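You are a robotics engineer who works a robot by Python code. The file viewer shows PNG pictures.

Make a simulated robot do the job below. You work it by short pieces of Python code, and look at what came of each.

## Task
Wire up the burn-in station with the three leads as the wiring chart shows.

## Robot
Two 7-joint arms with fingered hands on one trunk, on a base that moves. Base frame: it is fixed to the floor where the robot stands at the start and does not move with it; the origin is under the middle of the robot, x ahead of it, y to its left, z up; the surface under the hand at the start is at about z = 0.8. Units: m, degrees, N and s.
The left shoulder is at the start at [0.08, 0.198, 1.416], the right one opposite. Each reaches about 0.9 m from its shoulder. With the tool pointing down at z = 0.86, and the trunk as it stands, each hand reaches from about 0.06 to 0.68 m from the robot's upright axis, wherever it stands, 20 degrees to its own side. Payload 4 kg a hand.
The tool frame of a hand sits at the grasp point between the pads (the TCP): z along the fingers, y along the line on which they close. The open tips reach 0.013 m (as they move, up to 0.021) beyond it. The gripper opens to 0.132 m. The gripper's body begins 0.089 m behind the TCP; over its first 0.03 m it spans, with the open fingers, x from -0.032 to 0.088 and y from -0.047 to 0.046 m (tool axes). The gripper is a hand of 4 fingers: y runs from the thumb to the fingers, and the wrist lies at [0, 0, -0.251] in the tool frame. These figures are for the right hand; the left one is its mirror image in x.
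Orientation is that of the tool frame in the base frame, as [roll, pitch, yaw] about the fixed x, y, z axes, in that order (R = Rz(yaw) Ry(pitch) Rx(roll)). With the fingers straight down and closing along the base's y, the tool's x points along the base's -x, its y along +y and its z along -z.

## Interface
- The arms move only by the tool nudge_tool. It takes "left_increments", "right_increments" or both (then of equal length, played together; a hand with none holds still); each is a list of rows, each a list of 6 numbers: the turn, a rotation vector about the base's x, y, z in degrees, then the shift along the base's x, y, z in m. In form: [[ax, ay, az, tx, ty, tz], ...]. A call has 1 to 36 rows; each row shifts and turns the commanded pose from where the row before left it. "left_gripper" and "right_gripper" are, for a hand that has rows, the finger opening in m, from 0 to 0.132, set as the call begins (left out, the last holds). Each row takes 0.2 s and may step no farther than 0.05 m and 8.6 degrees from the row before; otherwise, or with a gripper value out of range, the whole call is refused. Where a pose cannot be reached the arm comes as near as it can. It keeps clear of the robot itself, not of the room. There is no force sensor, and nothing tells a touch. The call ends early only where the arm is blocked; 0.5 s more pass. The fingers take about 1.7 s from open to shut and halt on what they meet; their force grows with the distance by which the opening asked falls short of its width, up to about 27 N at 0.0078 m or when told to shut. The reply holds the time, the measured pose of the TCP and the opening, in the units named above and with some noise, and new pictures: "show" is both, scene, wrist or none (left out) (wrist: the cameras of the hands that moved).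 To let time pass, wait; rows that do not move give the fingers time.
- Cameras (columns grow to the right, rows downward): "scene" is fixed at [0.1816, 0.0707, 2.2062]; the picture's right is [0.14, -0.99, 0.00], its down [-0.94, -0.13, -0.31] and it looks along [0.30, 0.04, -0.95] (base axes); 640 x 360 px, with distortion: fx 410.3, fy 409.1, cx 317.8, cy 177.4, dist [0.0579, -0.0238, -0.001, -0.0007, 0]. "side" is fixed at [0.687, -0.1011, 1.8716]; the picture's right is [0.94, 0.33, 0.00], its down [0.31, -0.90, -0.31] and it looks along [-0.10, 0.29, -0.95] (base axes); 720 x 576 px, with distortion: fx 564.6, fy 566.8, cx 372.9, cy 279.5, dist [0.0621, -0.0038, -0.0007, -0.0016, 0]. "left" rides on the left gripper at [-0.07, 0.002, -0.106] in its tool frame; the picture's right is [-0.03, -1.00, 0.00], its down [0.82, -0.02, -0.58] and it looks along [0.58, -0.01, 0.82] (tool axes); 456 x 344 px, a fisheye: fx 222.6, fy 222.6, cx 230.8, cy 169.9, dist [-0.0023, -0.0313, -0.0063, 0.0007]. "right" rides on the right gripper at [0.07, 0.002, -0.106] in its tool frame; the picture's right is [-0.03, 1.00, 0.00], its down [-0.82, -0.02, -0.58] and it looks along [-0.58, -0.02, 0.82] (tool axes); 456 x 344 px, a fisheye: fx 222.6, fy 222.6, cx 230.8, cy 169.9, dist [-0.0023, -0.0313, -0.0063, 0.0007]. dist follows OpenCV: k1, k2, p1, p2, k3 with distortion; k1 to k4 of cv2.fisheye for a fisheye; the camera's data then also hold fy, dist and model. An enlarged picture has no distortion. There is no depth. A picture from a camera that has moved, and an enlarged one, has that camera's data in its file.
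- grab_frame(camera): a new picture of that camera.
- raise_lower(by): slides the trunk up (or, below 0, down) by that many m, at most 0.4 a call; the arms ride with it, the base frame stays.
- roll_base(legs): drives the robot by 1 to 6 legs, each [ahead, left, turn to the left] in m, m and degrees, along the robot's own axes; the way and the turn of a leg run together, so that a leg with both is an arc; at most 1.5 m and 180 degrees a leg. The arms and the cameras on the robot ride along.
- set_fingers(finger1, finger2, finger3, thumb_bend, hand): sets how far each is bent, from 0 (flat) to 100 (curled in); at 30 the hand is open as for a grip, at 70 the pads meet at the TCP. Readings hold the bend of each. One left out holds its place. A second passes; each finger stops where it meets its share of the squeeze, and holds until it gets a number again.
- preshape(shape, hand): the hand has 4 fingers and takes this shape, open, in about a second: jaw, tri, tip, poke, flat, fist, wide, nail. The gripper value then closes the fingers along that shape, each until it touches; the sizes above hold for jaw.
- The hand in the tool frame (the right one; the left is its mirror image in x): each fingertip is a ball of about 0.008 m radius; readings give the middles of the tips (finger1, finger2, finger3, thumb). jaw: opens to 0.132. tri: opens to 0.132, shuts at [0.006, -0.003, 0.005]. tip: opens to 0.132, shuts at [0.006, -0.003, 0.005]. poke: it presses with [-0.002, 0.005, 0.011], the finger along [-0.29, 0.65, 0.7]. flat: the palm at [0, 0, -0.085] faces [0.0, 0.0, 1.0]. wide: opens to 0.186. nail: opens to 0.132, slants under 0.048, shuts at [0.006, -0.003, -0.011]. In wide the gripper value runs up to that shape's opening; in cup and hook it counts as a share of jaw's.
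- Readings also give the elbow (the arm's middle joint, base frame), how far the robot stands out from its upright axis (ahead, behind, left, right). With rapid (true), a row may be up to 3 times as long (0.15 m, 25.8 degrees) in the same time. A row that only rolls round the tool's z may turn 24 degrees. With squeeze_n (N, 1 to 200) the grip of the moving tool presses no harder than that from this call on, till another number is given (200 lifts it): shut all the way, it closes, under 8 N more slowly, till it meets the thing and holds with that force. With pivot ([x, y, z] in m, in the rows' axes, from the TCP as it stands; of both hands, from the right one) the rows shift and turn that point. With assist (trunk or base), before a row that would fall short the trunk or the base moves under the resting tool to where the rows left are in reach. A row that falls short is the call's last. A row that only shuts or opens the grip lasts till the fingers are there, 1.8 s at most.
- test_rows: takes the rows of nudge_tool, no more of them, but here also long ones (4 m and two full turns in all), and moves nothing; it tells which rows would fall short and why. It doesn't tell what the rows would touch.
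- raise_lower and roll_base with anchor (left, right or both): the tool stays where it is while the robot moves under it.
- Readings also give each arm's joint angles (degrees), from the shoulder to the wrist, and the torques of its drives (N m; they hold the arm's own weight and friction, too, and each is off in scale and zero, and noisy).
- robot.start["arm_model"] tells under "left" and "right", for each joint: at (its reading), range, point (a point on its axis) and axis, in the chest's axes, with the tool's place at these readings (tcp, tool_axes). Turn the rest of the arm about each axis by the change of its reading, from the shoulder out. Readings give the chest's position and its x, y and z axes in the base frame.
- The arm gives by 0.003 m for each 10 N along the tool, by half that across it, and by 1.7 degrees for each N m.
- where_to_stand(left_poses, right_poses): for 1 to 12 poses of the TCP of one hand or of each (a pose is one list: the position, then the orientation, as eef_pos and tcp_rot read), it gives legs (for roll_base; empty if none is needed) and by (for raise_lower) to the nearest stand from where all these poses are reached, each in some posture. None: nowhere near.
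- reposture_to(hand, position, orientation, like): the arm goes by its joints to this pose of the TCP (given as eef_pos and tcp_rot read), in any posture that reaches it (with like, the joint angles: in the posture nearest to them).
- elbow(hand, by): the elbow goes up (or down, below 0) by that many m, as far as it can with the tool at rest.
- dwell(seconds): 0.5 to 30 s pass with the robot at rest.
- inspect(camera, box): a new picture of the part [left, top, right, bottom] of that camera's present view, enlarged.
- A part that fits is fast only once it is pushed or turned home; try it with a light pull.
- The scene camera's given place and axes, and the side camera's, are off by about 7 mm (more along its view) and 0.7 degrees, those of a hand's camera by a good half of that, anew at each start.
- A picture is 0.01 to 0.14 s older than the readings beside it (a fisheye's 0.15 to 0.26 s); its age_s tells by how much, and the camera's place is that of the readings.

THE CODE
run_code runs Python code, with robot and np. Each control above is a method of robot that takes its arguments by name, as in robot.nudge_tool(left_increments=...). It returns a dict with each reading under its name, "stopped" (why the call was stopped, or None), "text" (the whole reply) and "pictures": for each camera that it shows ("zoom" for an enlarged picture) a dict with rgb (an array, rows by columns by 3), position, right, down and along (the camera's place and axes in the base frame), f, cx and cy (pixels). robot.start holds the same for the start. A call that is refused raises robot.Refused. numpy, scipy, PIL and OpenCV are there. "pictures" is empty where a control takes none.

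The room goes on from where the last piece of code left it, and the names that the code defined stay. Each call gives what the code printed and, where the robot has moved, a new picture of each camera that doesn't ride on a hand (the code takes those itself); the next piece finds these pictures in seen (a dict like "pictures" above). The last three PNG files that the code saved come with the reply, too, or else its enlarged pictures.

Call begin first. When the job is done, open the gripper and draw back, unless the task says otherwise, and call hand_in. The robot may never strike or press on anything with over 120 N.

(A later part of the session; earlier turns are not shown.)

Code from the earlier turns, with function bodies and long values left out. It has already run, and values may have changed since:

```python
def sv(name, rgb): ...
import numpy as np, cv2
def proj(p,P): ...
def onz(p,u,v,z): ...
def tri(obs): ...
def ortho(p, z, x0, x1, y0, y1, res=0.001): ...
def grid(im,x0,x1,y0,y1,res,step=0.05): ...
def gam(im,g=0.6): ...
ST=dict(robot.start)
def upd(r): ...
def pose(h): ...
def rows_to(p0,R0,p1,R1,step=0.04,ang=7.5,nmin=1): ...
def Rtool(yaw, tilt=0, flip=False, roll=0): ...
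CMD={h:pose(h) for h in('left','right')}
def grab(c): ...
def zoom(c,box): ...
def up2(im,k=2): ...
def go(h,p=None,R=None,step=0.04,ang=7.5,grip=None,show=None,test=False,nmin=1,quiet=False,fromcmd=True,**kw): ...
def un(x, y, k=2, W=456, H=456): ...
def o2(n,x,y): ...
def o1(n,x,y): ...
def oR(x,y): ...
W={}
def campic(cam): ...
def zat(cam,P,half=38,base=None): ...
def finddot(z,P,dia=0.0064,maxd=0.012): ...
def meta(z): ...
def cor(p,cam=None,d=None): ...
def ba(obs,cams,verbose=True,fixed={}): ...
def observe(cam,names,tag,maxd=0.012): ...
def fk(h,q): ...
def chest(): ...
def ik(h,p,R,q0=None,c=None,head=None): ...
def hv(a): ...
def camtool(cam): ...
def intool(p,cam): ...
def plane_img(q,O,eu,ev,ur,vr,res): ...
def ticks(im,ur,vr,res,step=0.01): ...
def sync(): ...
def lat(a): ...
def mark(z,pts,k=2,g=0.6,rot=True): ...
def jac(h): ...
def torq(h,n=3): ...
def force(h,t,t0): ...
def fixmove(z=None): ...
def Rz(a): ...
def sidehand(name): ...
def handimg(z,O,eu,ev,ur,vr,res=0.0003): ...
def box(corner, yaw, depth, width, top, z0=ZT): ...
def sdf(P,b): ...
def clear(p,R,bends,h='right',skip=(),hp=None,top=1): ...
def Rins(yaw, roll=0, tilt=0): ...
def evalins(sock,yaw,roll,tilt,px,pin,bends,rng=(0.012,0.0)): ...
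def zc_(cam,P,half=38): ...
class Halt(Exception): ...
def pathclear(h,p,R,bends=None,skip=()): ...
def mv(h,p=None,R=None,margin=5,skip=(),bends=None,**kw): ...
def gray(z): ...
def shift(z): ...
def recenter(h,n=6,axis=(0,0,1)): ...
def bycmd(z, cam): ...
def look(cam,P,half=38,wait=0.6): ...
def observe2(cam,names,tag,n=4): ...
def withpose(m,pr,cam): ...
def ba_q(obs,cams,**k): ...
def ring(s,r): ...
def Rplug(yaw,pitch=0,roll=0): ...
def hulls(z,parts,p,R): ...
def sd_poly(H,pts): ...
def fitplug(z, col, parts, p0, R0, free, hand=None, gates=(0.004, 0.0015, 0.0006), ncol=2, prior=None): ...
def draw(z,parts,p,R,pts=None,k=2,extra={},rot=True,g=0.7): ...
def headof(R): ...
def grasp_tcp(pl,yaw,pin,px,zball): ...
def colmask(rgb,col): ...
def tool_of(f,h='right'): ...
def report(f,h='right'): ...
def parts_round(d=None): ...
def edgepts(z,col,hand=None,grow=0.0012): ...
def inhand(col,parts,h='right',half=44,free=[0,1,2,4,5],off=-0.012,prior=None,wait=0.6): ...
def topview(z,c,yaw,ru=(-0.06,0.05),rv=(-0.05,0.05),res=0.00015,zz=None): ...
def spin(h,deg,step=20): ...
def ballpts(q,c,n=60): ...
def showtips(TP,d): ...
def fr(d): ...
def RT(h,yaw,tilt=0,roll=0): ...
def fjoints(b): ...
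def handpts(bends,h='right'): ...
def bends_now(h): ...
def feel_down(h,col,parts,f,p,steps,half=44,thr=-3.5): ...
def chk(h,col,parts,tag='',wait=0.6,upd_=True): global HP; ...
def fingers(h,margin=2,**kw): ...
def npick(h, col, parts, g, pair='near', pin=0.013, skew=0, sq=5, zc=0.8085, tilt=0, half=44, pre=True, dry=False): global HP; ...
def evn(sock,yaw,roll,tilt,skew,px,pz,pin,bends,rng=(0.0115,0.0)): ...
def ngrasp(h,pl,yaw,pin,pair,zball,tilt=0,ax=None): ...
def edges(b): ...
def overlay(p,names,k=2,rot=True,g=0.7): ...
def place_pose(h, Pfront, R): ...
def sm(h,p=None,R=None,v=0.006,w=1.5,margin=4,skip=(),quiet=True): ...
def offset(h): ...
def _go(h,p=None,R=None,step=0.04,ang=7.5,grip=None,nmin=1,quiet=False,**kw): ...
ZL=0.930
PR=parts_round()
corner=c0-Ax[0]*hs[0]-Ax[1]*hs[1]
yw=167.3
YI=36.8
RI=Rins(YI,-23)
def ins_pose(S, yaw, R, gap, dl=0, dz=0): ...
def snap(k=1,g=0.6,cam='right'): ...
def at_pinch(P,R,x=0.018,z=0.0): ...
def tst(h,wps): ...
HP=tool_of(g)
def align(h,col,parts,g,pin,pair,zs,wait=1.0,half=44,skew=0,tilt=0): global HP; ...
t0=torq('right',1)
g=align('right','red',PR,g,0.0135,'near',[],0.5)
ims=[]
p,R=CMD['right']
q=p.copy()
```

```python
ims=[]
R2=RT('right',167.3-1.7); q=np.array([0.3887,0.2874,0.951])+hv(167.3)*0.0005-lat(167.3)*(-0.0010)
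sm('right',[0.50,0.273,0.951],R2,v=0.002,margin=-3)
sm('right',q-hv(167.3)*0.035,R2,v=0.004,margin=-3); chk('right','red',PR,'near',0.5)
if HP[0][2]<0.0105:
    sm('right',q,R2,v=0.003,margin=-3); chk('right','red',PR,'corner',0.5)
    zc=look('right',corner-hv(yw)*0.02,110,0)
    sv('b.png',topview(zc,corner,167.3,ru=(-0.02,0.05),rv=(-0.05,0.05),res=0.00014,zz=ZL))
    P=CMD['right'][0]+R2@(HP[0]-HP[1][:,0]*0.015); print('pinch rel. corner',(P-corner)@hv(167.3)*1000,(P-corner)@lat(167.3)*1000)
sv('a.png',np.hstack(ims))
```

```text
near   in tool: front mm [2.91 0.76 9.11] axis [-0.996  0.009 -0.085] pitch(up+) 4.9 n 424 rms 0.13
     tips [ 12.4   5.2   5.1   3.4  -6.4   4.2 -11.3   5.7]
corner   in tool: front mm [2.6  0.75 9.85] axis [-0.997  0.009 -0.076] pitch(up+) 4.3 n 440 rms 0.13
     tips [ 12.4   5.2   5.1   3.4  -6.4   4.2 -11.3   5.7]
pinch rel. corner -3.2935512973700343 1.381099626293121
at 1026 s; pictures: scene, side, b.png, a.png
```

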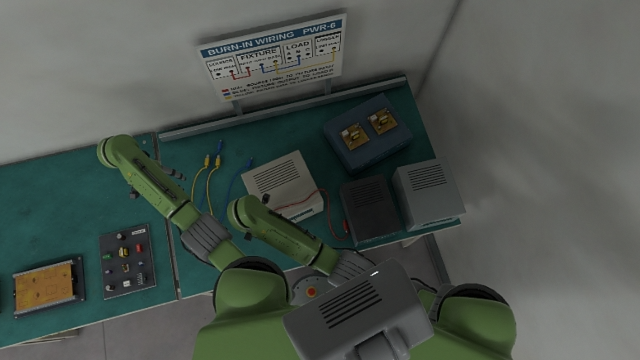

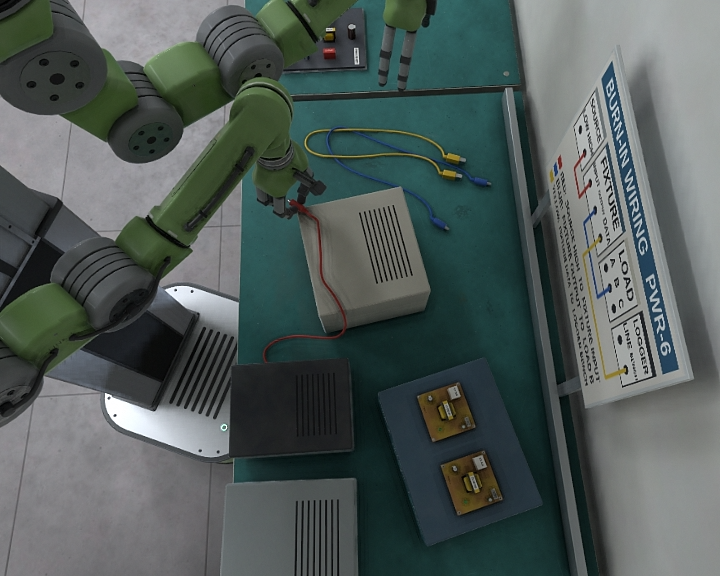

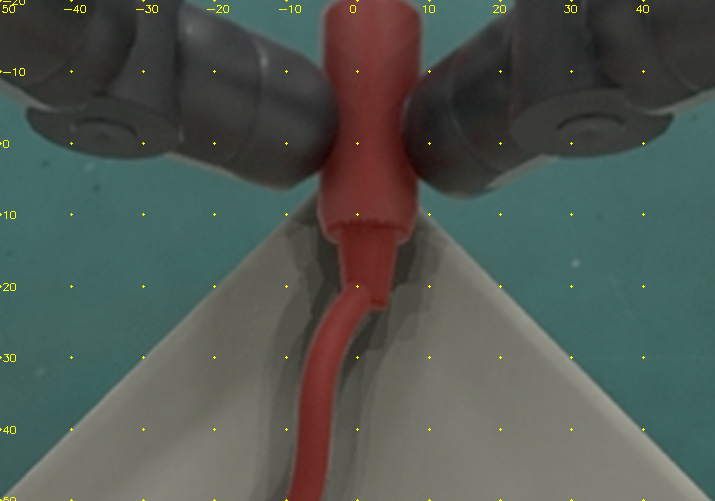

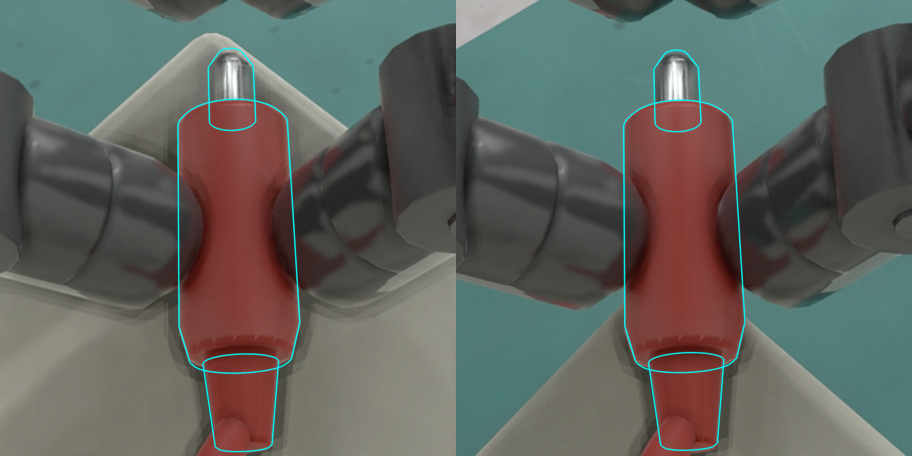

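```python
ims=[]
q=CMD['right'][0]-lat(167.3)*0.0012-hv(167.3)*0.0012; q[2]=0.9462
sm('right',q.copy(),R2,v=0.002,margin=-9); chk('right','red',PR,'touch',0)
for zz,kw in [(0.945,dict(squeeze_n=2)),(0.9438,dict(squeeze_n=1)),(0.9428,{})]:
    q[2]=zz; _go('right',q.copy(),quiet=True,**kw); print(zz,np.round(force('right',torq('right',1),t0),1),ST['right_eef_pos'][2],end=' '); chk('right','red',PR,'',0)
    if HP[0][2]<0.0068: break
sv('a.png',np.hstack(ims))
```

```text
touch   in tool: front mm [2.7  0.76 9.88] axis [-0.998  0.009 -0.057] pitch(up+) 3.3 n 444 rms 0.13
     tips [ 12.4   5.2   5.1   3.4  -6.4   4.2 -11.3   5.7]
0.945 [-2.6 -7.3  0.9] 0.9461    in tool: front mm [2.89 1.41 9.84] axis [-1.     0.012 -0.027] pitch(up+) 1.5 n 453 rms 0.12
     tips [ 13.1   4.9   6.9   3.8  -7.3   4.  -11.3   5.7]
0.9438 [-3.  -7.8 -0.3] 0.9442    in tool: front mm [3.05 1.12 8.98] axis [-0.999 -0.003 -0.05 ] pitch(up+) 2.9 n 450 rms 0.12
     tips [ 13.7   5.4   7.8   4.6  -6.8   5.3 -11.3   5.7]
0.9428 [-2.4 -7.5 -0.3] 0.9432    in tool: front mm [2.93 1.11 7.81] axis [-0.999 -0.019 -0.043] pitch(up+) 2.5 n 453 rms 0.14
     tips [ 13.7   5.4   9.    4.2  -6.8   5.3 -11.3   5.7]
at 1032 s; pictures: scene, side, a.png
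```

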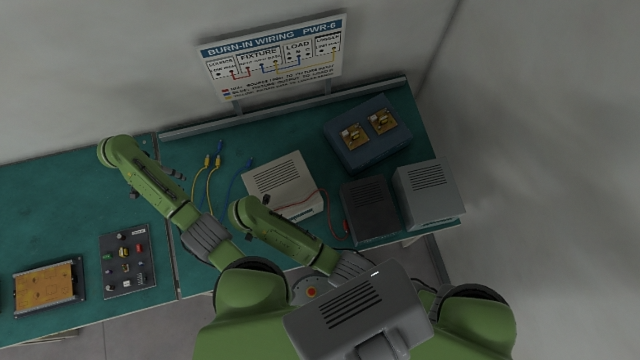

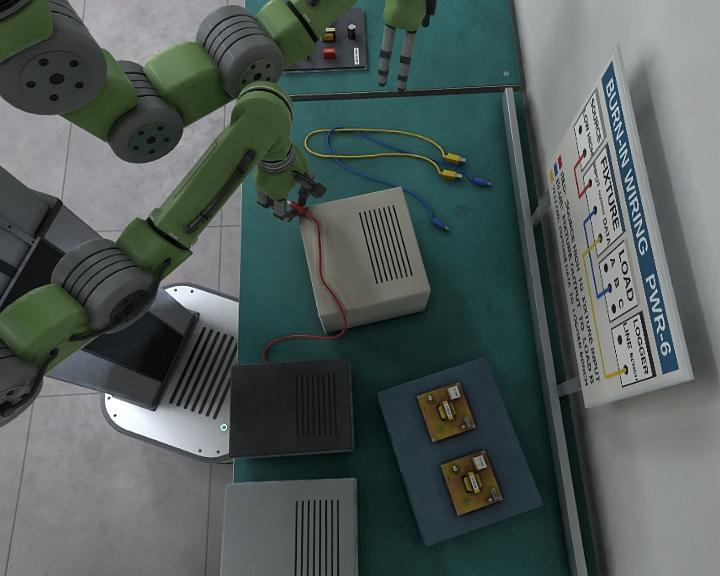

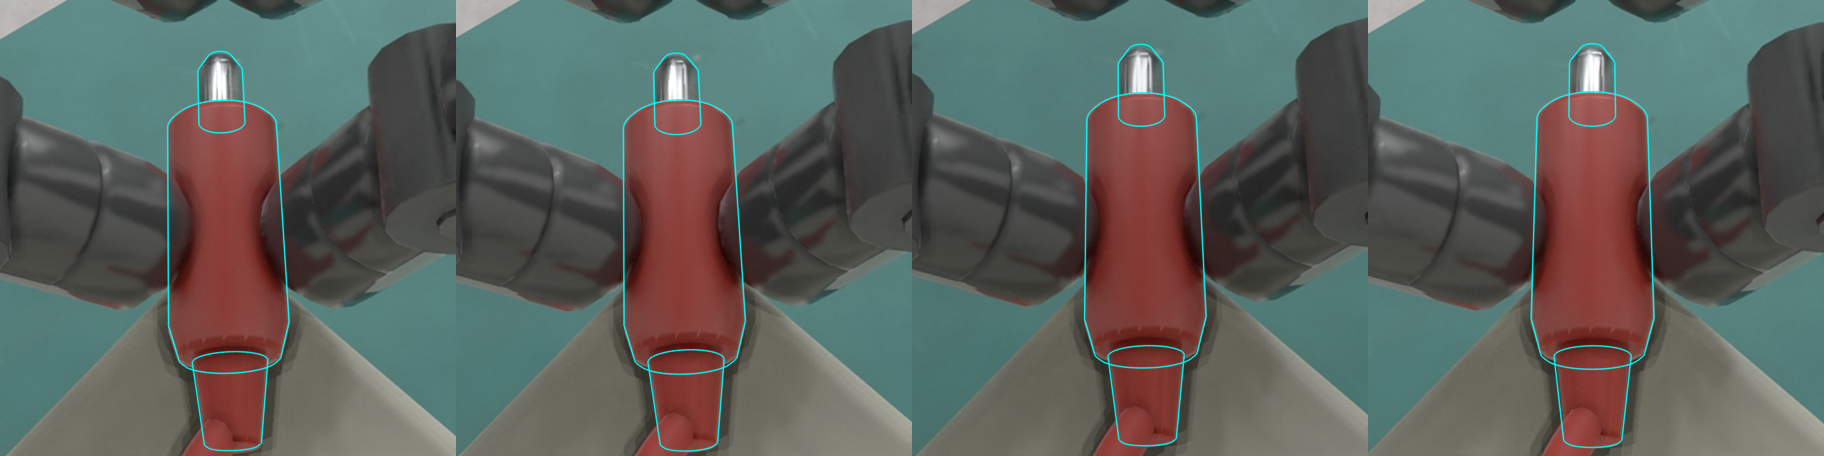

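```python
ims=[]
def pz(): 
    s=(0.018*np.sign(HP[0][0]-HP[1][0,0]*0.013)-HP[0][0])/HP[1][0,0]; return round((HP[0]+HP[1][:,0]*s)[2]*1000,2),round(-s*1000,1)
for zz,kw in [(0.9418,{}),(0.9408,{})]:
    q[2]=zz; _go('right',q.copy(),quiet=True,**kw); chk('right','red',PR,'',0.5); print(pz())
    if pz()[0]<6.8: break
upd(robot.nudge_tool(right_increments=[[0]*6]*3,squeeze_n=5)); chk('right','red',PR,'sq5',0.5); print(pz())
for i in range(9):
    fingers('right',margin=-5,finger2=0,finger3=0)
    if max(ST['right_bend'][1:3])<1.5: break
print(ST['right_bend']); chk('right','red',PR,'spread',0.5); print(pz())
sv('a.png',np.hstack(ims))
```

```text
in tool: front mm [2.61 2.16 5.8 ] axis [-0.999  0.013 -0.046] pitch(up+) 2.7 n 459 rms 0.12
     tips [ 13.7   5.4   9.    4.2  -6.8   5.3 -11.3   5.7]
(np.float64(6.51), np.float64(15.4))
sq5   in tool: front mm [2.53 1.59 6.16] axis [-1.     0.004 -0.013] pitch(up+) 0.7 n 430 rms 0.11
     tips [ 11.8   5.2   6.8   4.5  -6.2   2.8 -11.3   5.7]
(np.float64(6.36), np.float64(15.5))
[67.0, 8.0, 0.0, 69.0]
spread   in tool: front mm [2.45 1.48 5.9 ] axis [-1.     0.004 -0.025] pitch(up+) 1.4 n 432 rms 0.12
     tips [  11.8    5.2   97.9   -7.9 -102.6  -12.   -11.3    5.7]
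(np.float64(6.28), np.float64(15.6))
at 1045 s; pictures: scene, side, a.png
```

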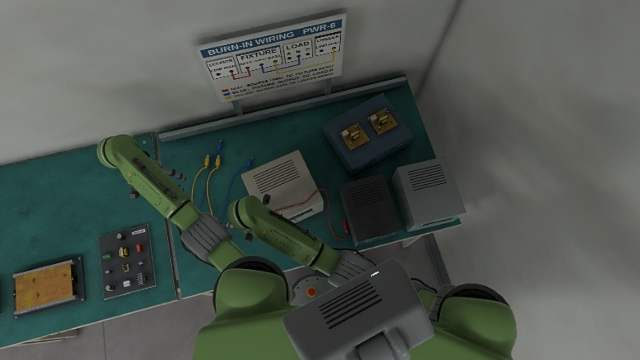

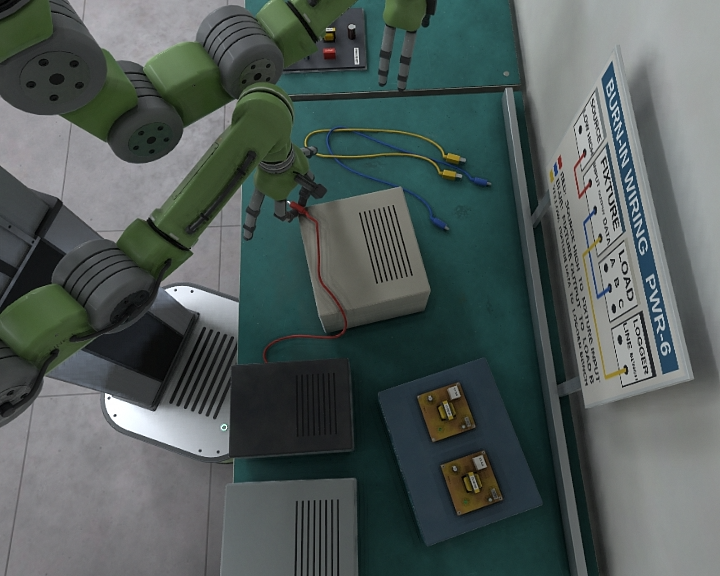

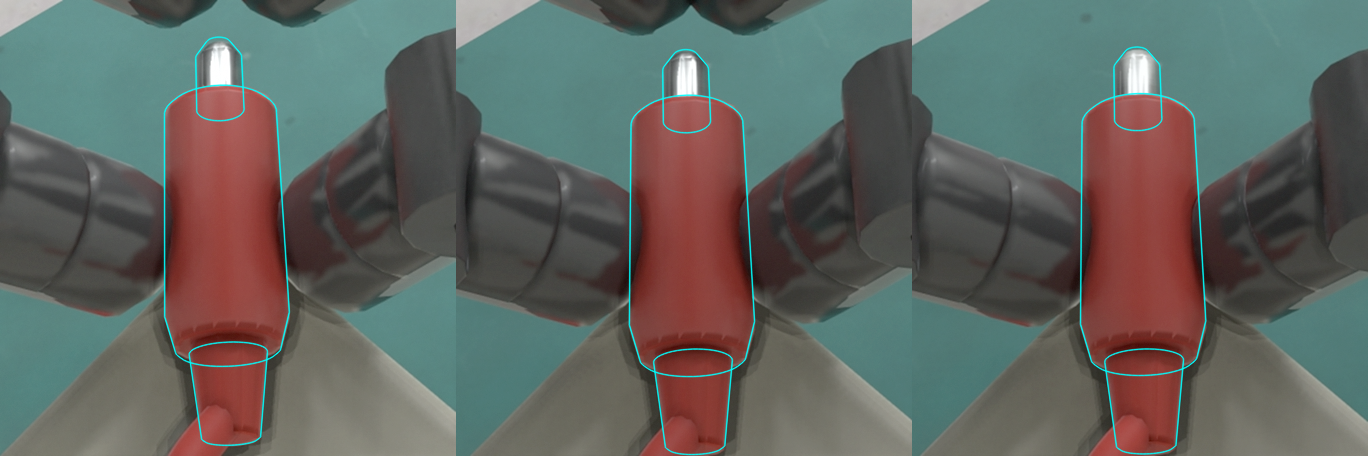

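```python
ims=[]
fingers('right',margin=-5,finger2=0,finger3=0); print(ST['right_bend'])
p,R=CMD['right']; sm('right',p+[0,0,0.03],R,v=0.003,margin=-9); chk('right','red',PR,'lift',0.5); print(pz())
sm('right',[0.55,0.15,0.985],RT('right',90),v=0.007,w=3); chk('right','red',PR,'wp',0.5); print(pz())
sm('right',ins_pose(W['INPUT'],YI,RI,0.012,0,0.10),RI,v=0.007,w=2.5); chk('right','red',PR,'above',0.5); print(pz())
sv('a.png',np.hstack(ims)); sv('b.png',snap(2))
bd=bends_now('right'); hp=handpts(bd)
print([clear(ins_pose(W['INPUT'],YI,RI,0.0112,0,dz),RI,bd,hp=hp) for dz in [0,0.005,0.01,0.02,0.04,0.06,0.09]],clear(ins_pose(W['INPUT'],YI,RI,0.0),RI,bd,hp=hp,top=3))
```

```text
[67.0, 8.0, 0.0, 69.0]
lift   in tool: front mm [2.25 1.18 6.51] axis [-0.999  0.003 -0.039] pitch(up+) 2.3 n 430 rms 0.09
     tips [  11.8    5.2   97.9   -7.9 -102.6  -12.   -10.8    6.2]
(np.float64(7.14), np.float64(15.8))
wp   in tool: front mm [2.2  1.18 6.88] axis [-1.     0.004 -0.021] pitch(up+) 1.2 n 428 rms 0.10
     tips [  11.8    5.2   97.9   -7.9 -102.6  -12.   -10.8    6.2]
(np.float64(7.22), np.float64(15.8))
above   in tool: front mm [2.48 0.86 6.15] axis [-0.999 -0.019 -0.04 ] pitch(up+) 2.3 n 427 rms 0.10
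     tips [  11.8    5.2   97.9   -7.9 -102.6  -12.   -10.8    6.2]
(np.float64(6.78), np.float64(15.5))
[(3.7, 'log', 'f1.0'), (4.0, 'log', 'f1.0'), (4.0, 'log', 'f1.0'), (4.6, 'log', 'f1.0'), (5.5, 'log', 'f1.0'), (11.1, 'log', 'f1.1'), (26.1, 'log', 'f1.2')] [(6.0, 'fix', 'f1.1'), (9.5, 'log', 'palm'), (12.2, 'table', 'f2.2')]
at 1068 s; pictures: scene, side, a.png, b.png
```

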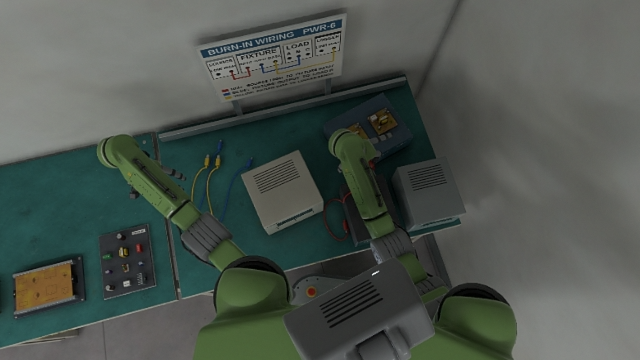

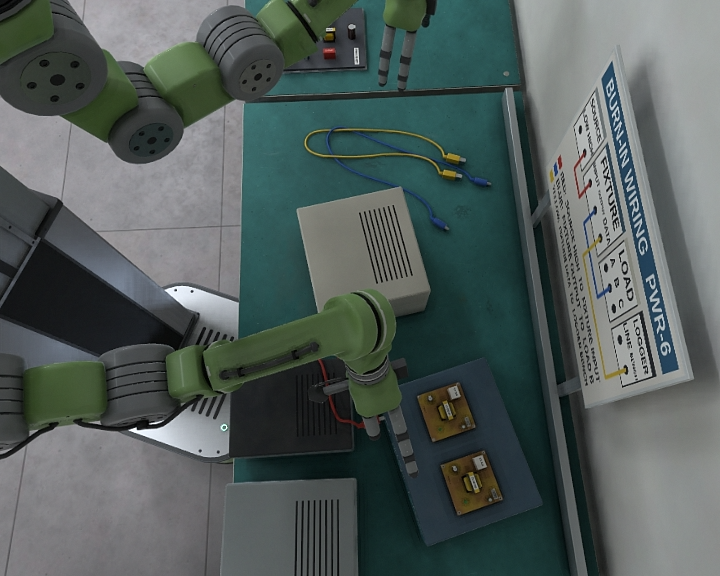

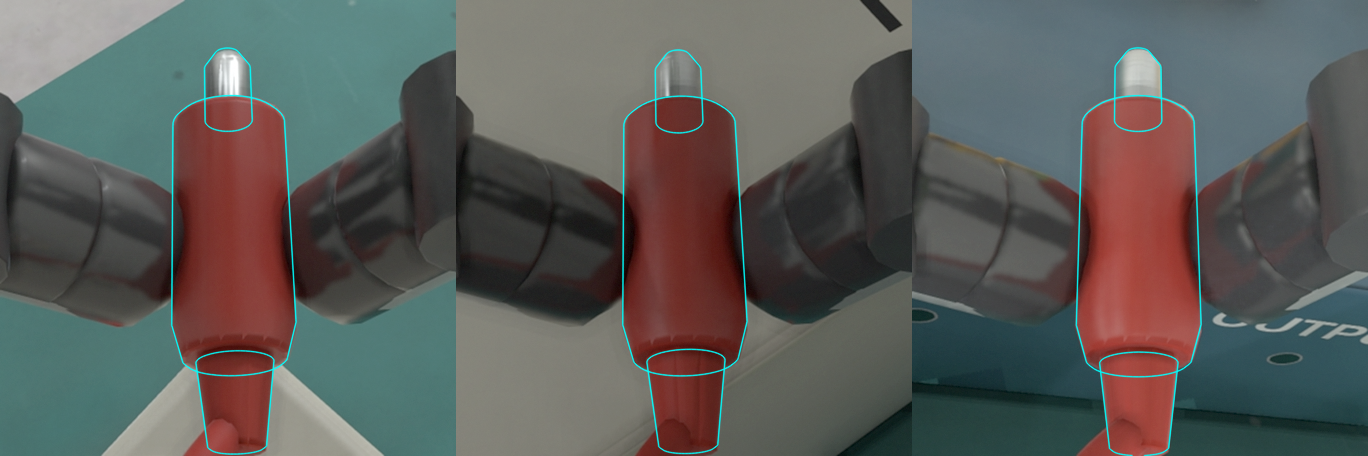

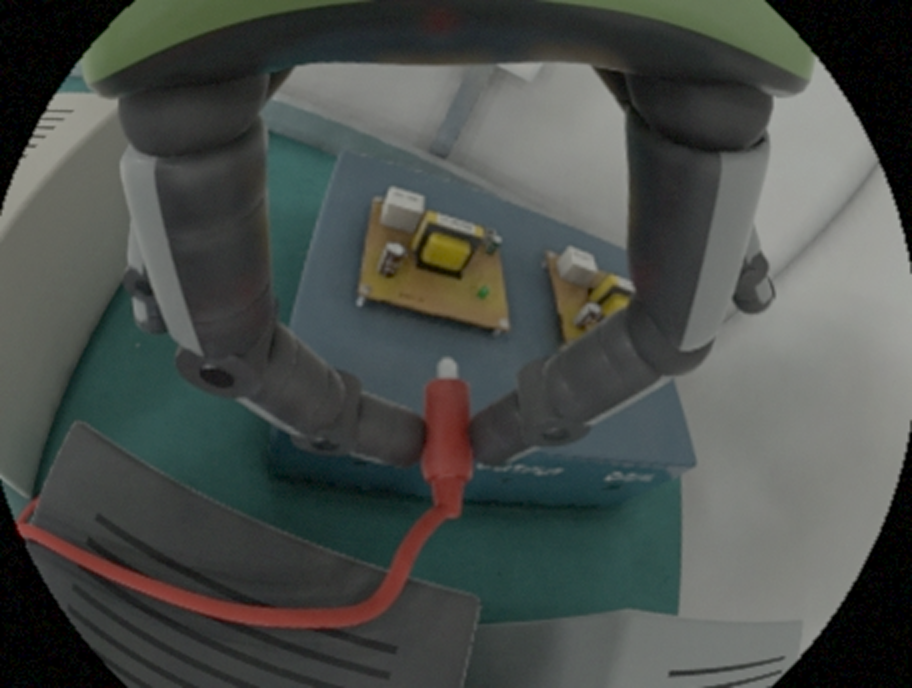

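```python
def ip(gap,dl,dz,roll,yaw=YI,S='INPUT',tilt=0):
    R=Rins(yaw,roll,tilt); return ins_pose(W[S],YI,R,gap*0.001,dl*0.001,dz*0.001),R
for a in [(-25,0,100,-23),(-25,-50,100,-10),(-25,-110,100,0),(-25,-110,85,0),(-25,-80,80,0),(-25,-50,62,0),(-25,-50,62,-10),(-25,-25,58,-10),(-25,0,56,-10),(-25,0,56,-23),(0,0,56,-23),(11.2,0,56,-23)]:
    p,R=ip(*a); print(a,clear(p,R,bd,hp=hp,top=2),ik('right',p,R)[1:])
```

```text
(-25, 0, 100, -23) [(33.7, 'pcb', 'f1.2'), (45.8, 'fix', 'f1.2')] (np.float64(0.0), np.float64(0.0))
(-25, -50, 100, -10) [(29.4, 'load', 'f2.2'), (41.5, 'pcb', 'f4.2')] (np.float64(0.0), np.float64(0.0))
(-25, -110, 100, 0) [(20.5, 'load', 'f2.2'), (25.4, 'pcb', 'f3.2')] (np.float64(0.0), np.float64(0.0))
(-25, -110, 85, 0) [(5.5, 'load', 'f2.2'), (10.7, 'pcb', 'f3.2')] (np.float64(0.0), np.float64(0.0))
(-25, -80, 80, 0) [(2.9, 'load', 'f2.2'), (5.9, 'pcb', 'f3.2')] (np.float64(0.0), np.float64(0.0))
(-25, -50, 62, 0) [(-3.7, 'pcb', 'f3.2'), (13.5, 'fix', 'f4.2')] (np.float64(0.0), np.float64(0.0))
(-25, -50, 62, -10) [(5.6, 'pcb', 'f3.2'), (16.2, 'fix', 'f4.2')] (np.float64(0.0), np.float64(0.0))
(-25, -25, 58, -10) [(1.9, 'pcb', 'f3.2'), (7.0, 'fix', 'f1.2')] (np.float64(0.0), np.float64(0.0))
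(-25, 0, 56, -10) [(0.1, 'pcb', 'f3.2'), (5.0, 'fix', 'f1.2')] (np.float64(0.0), np.float64(0.0))
(-25, 0, 56, -23) [(1.8, 'fix', 'f1.2'), (20.5, 'pcb', 'f3.2')] (np.float64(0.0), np.float64(0.0))
(0, 0, 56, -23) [(10.2, 'fix', 'f1.2'), (20.6, 'log', 'f1.1')] (np.float64(0.0), np.float64(0.0))
(11.2, 0, 56, -23) [(10.1, 'log', 'f1.1'), (20.3, 'fix', 'f1.2')] (np.float64(0.0), np.float64(0.0))
at 1068 s; pictures: none, as the robot has not moved
```

```python
ims=[]; ss=[]
sm('right',*ip(-35,-30,100,-15),v=0.006,w=2); 
sm('right',*ip(-45,-105,100,-3),v=0.006,w=2); chk('right','red',PR,'left',0.5); print(pz()); ss.append(snap())
sv('a.png',np.hstack(ims)); sv('b.png',up2(np.hstack(ss),2))
```

```text
left   in tool: front mm [2.53 1.1  5.49] axis [-0.996 -0.003 -0.091] pitch(up+) 5.2 n 431 rms 0.11
     tips [  11.8    5.2   97.9   -7.9 -102.6  -12.   -10.8    6.2]
(np.float64(6.91), np.float64(15.5))
at 1076 s; pictures: scene, side, a.png, b.png
```

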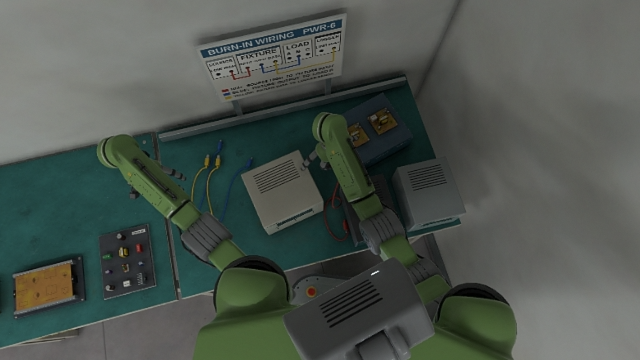

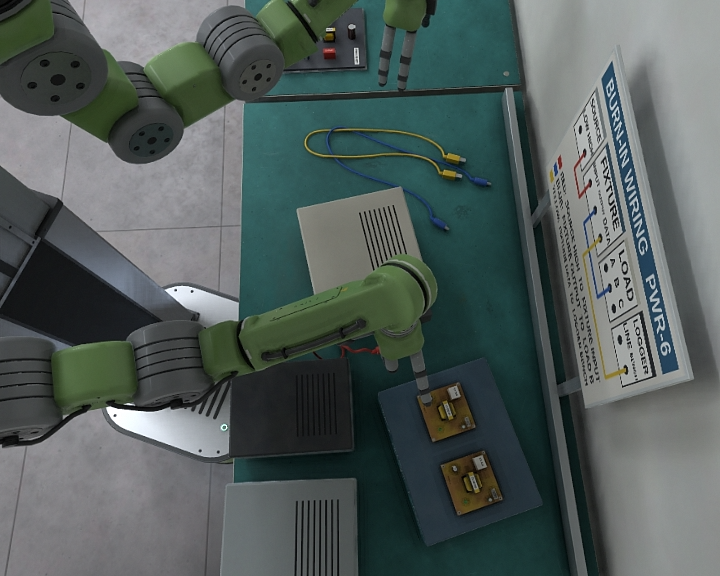

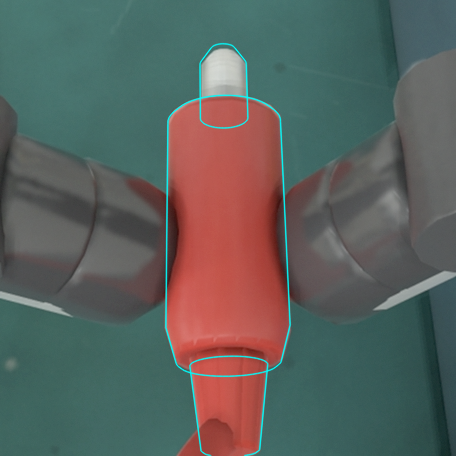

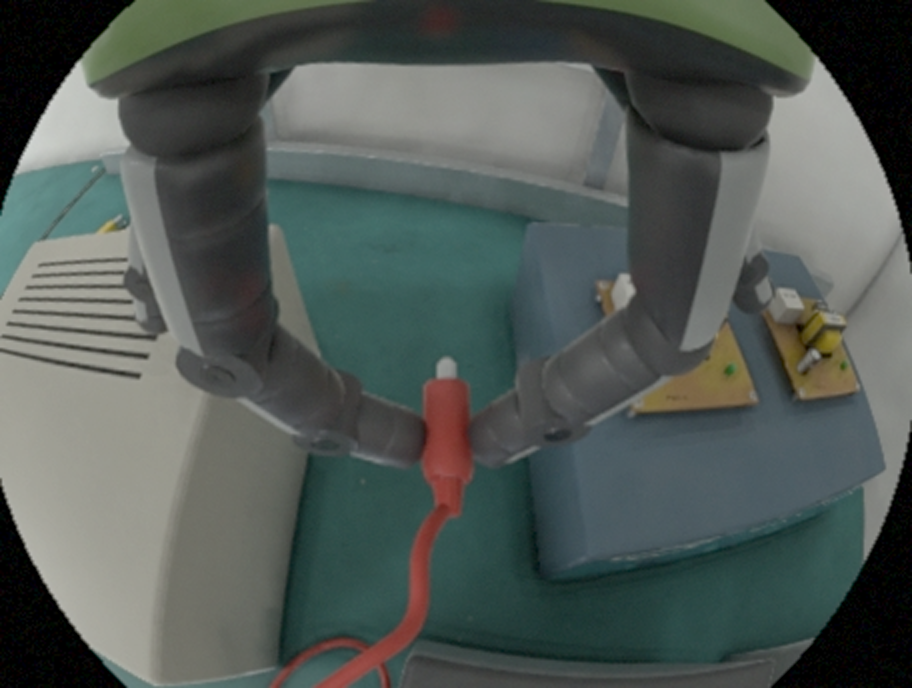

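```python
ims=[]; ss=[]
sm('right',*ip(-45,-52,72,-10),v=0.006,w=2,margin=3)
sm('right',*ip(-32,-25,62,-17),v=0.005,w=2,margin=3); chk('right','red',PR,'a',0.5); print(pz()); ss.append(snap())
sm('right',*ip(-20,0,59,-23),v=0.005,w=2,margin=3); chk('right','red',PR,'b',0.5); print(pz()); ss.append(snap())
sv('a.png',np.hstack(ims)); sv('b.png',up2(np.hstack(ss),1.7))
```

```text
Traceback (most recent call last):
  File "code132", line 2, in <module>
    sm('right',*ip(-45,-52,72,-10),v=0.006,w=2,margin=3)
    ~~^^^^^^^^^^^^^^^^^^^^^^^^^^^^^^^^^^^^^^^^^^^^^^^^^^
  File "code79", line 5, in sm
    if c[0]<margin: raise Halt('clearance %s'%(c,))
                    ^^^^^^^^^^^^^^^^^^^^^^^^^^^^^^^
Halt: clearance (-1.8, 'load', 'f2.2')
at 1076 s; pictures: none, as the robot has not moved
```

```python
ims=[]; ss=[]
sm('right',*ip(-45,-50,92,-8),v=0.006,w=2,margin=3)
sm('right',*ip(-38,-35,66,-16),v=0.005,w=2,margin=3); chk('right','red',PR,'a',0.5); print(pz()); ss.append(snap())
sm('right',*ip(-20,0,59,-23),v=0.005,w=2,margin=3); chk('right','red',PR,'b',0.5); print(pz()); ss.append(snap())
sv('a.png',np.hstack(ims)); sv('b.png',up2(np.hstack(ss),1.7))
```

```text
a   in tool: front mm [2.45 1.05 5.73] axis [-0.997 -0.006 -0.082] pitch(up+) 4.7 n 473 rms 0.12
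     tips [  11.8    5.2   97.9   -7.9 -102.6  -12.   -10.8    6.2]
(np.float64(7.0), np.float64(15.6))
b   in tool: front mm [2.48 0.96 5.78] axis [-0.997 -0.012 -0.077] pitch(up+) 4.4 n 431 rms 0.10
     tips [  11.8    5.2   97.9   -7.9 -102.6  -12.   -10.8    6.2]
(np.float64(6.97), np.float64(15.6))
at 1086 s; pictures: scene, side, a.png, b.png
```

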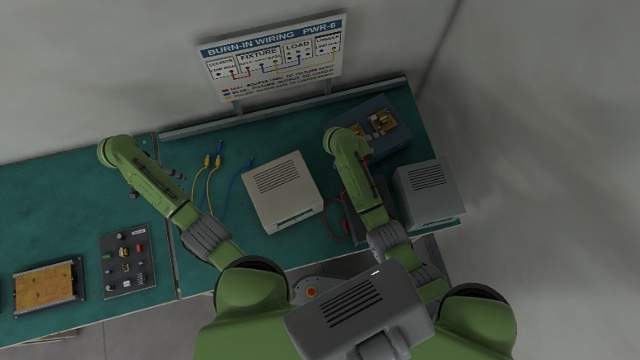

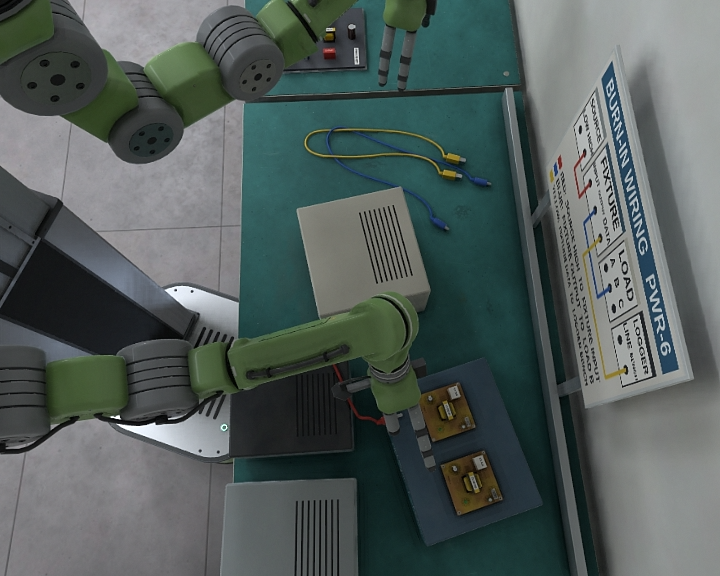

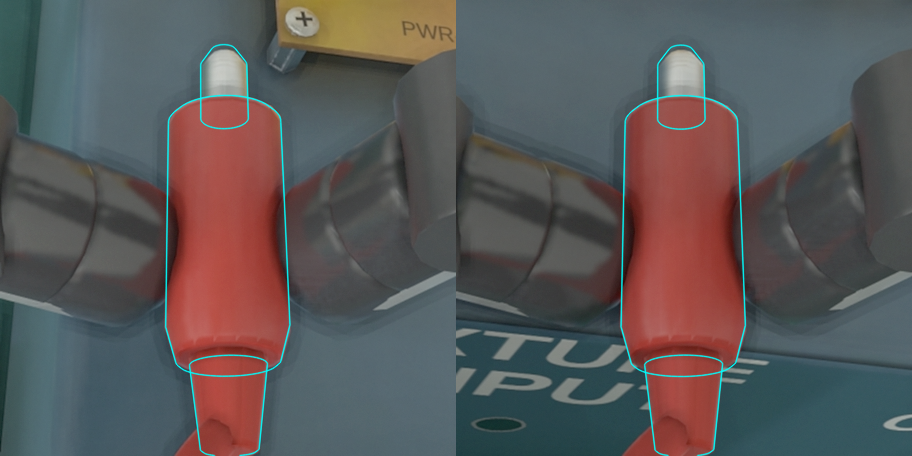

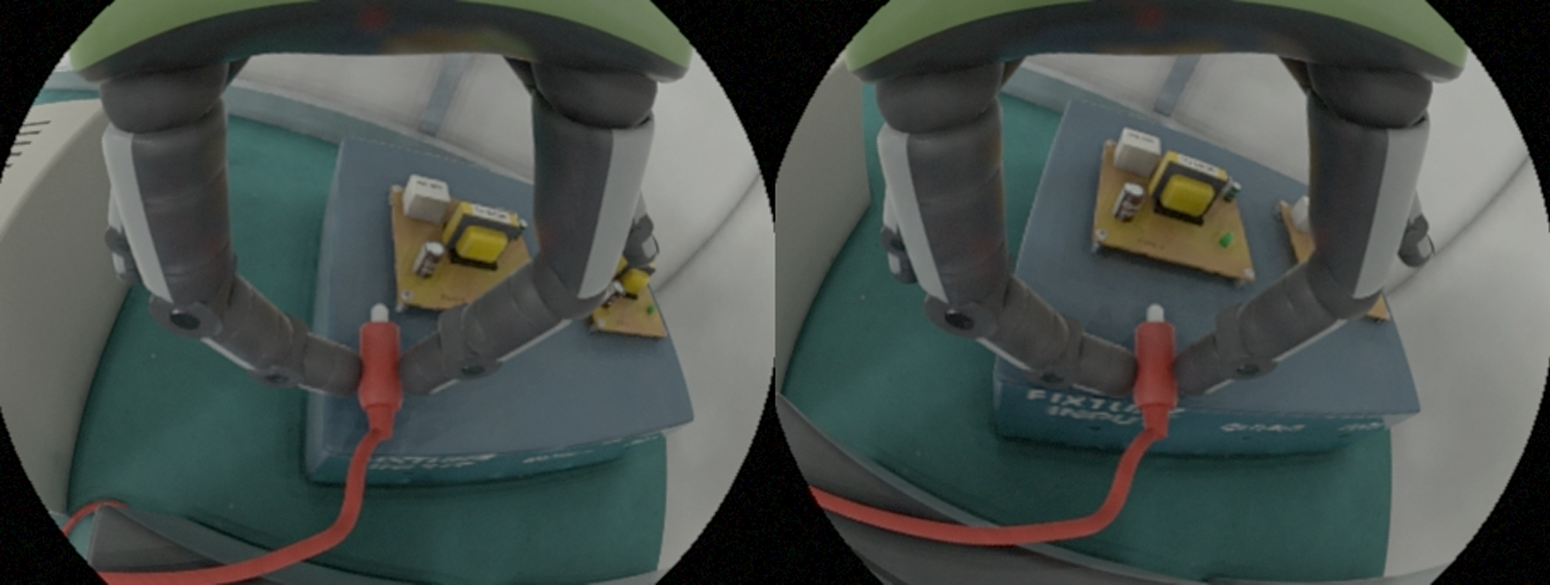

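```python
ims=[]; ss=[]
sm('right',*ip(11.5,0,57,-23),v=0.004,margin=3); chk('right','red',PR,'57',0.5); print(pz()); t0=torq('right',1)
for dz in [44,31]:
    sm('right',*ip(11.5,0,dz,-23),v=0.003,margin=2.5); F=force('right',torq('right',1),t0); chk('right','red',PR,str(dz),0); print(pz(),np.round(F,1)); ss.append(snap())
    if abs(HP[1][2,0])>0.15 or not 5<pz()[0]<9: break
sv('a.png',np.hstack(ims)); sv('b.png',up2(np.hstack(ss),1.7))
```

```text
57   in tool: front mm [2.5  0.98 6.44] axis [-1.    -0.009 -0.021] pitch(up+) 1.2 n 418 rms 0.12
     tips [  11.8    5.2   97.9   -7.9 -102.6  -12.   -10.8    6.2]
(np.float64(6.76), np.float64(15.5))
44   in tool: front mm [2.7  1.05 7.88] axis [-0.995  0.003  0.096] pitch(up+) -5.5 n 413 rms 0.12
     tips [  11.8    5.2   97.9   -7.9 -102.6  -12.   -10.8    6.2]
(np.float64(6.4), np.float64(15.4)) [-0.2 -0.2 -0.1]
31   in tool: front mm [3.63 0.69 9.73] axis [-0.957  0.009  0.29 ] pitch(up+) -16.9 n 304 rms 0.54
     tips [  11.3    5.2   97.9   -7.9 -102.6  -12.   -10.8    6.2]
(np.float64(5.38), np.float64(15.0)) [ 0.6 -0.  -0.4]
at 1096 s; pictures: scene, side, a.png, b.png
```

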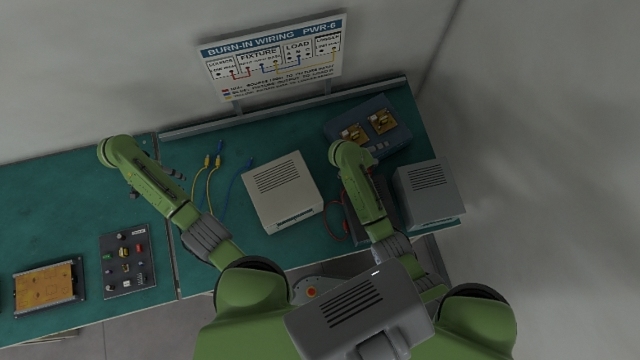

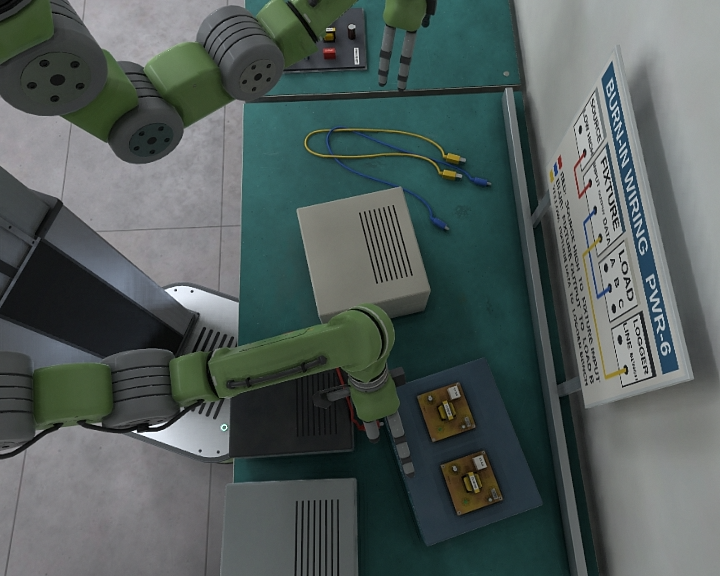

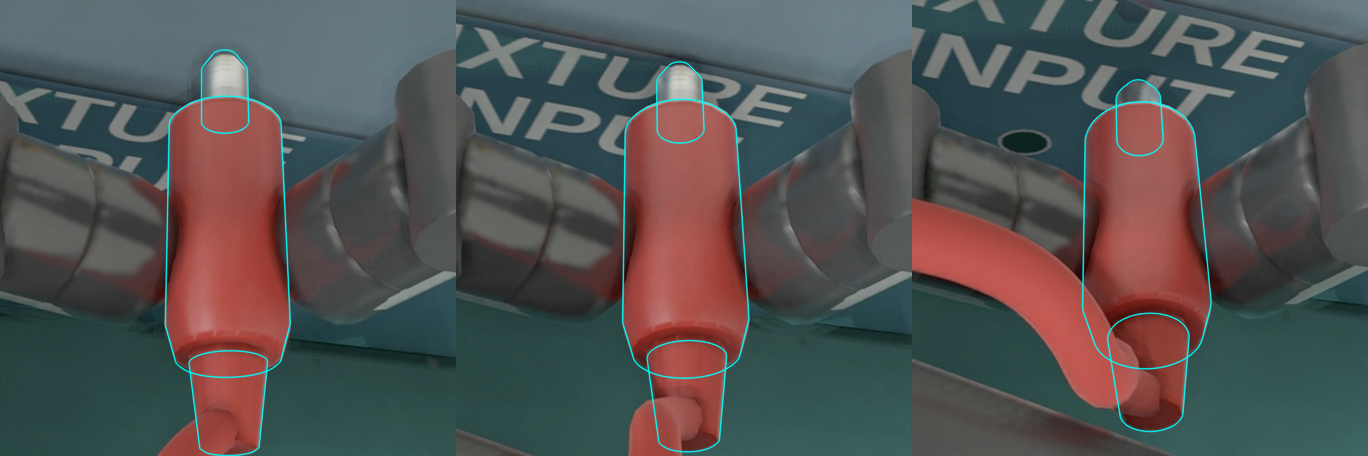

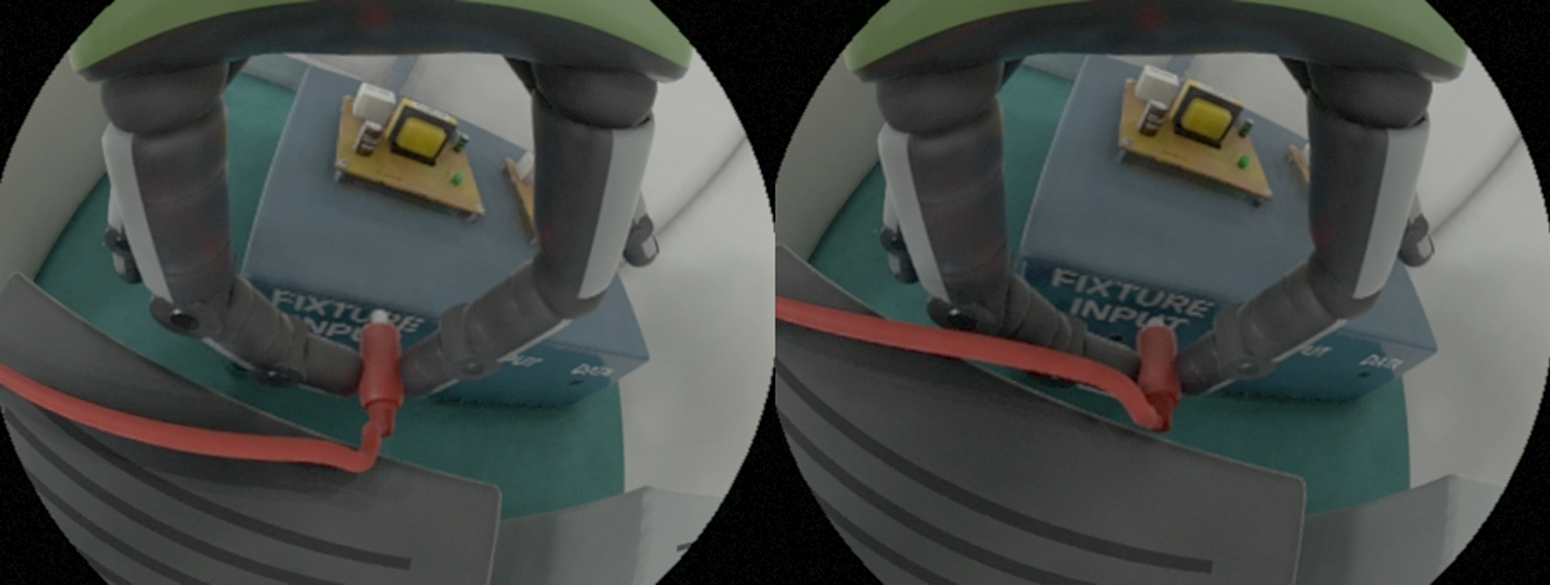

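```python
ims=[]; ss=[]
for d in [0.009,0.009]:
    p,R=CMD['right']; sm('right',p+[0,0,-d],R,v=0.002,margin=2); F=force('right',torq('right',1),t0); chk('right','red',PR,'',0); print(pz(),np.round(F,1),CMD['right'][0]); ss.append(snap())
    if abs(HP[1][2,0])>0.45: break
sv('a.png',up2(np.hstack(ims),1.5)); sv('b.png',up2(np.hstack(ss),1.7))
```

```text
in tool: front mm [ 3.41  0.67 10.42] axis [-0.95   0.011  0.311] pitch(up+) -18.1 n 267 rms 0.35
     tips [  11.3    5.2   97.9   -7.9 -102.6  -12.   -10.8    6.2]
(np.float64(5.65), np.float64(15.4)) [ 0.4  0.1 -0.2] [ 0.6661 -0.0202  0.8752]
   in tool: front mm [ 3.44  0.66 10.81] axis [-0.939  0.017  0.344] pitch(up+) -20.1 n 227 rms 0.15
     tips [  11.3    5.2   97.9   -7.9 -102.6  -12.   -10.8    6.2]
(np.float64(5.48), np.float64(15.5)) [ 0.6 -0.3 -0.2] [ 0.6661 -0.0202  0.8662]
at 1102 s; pictures: scene, side, a.png, b.png
```

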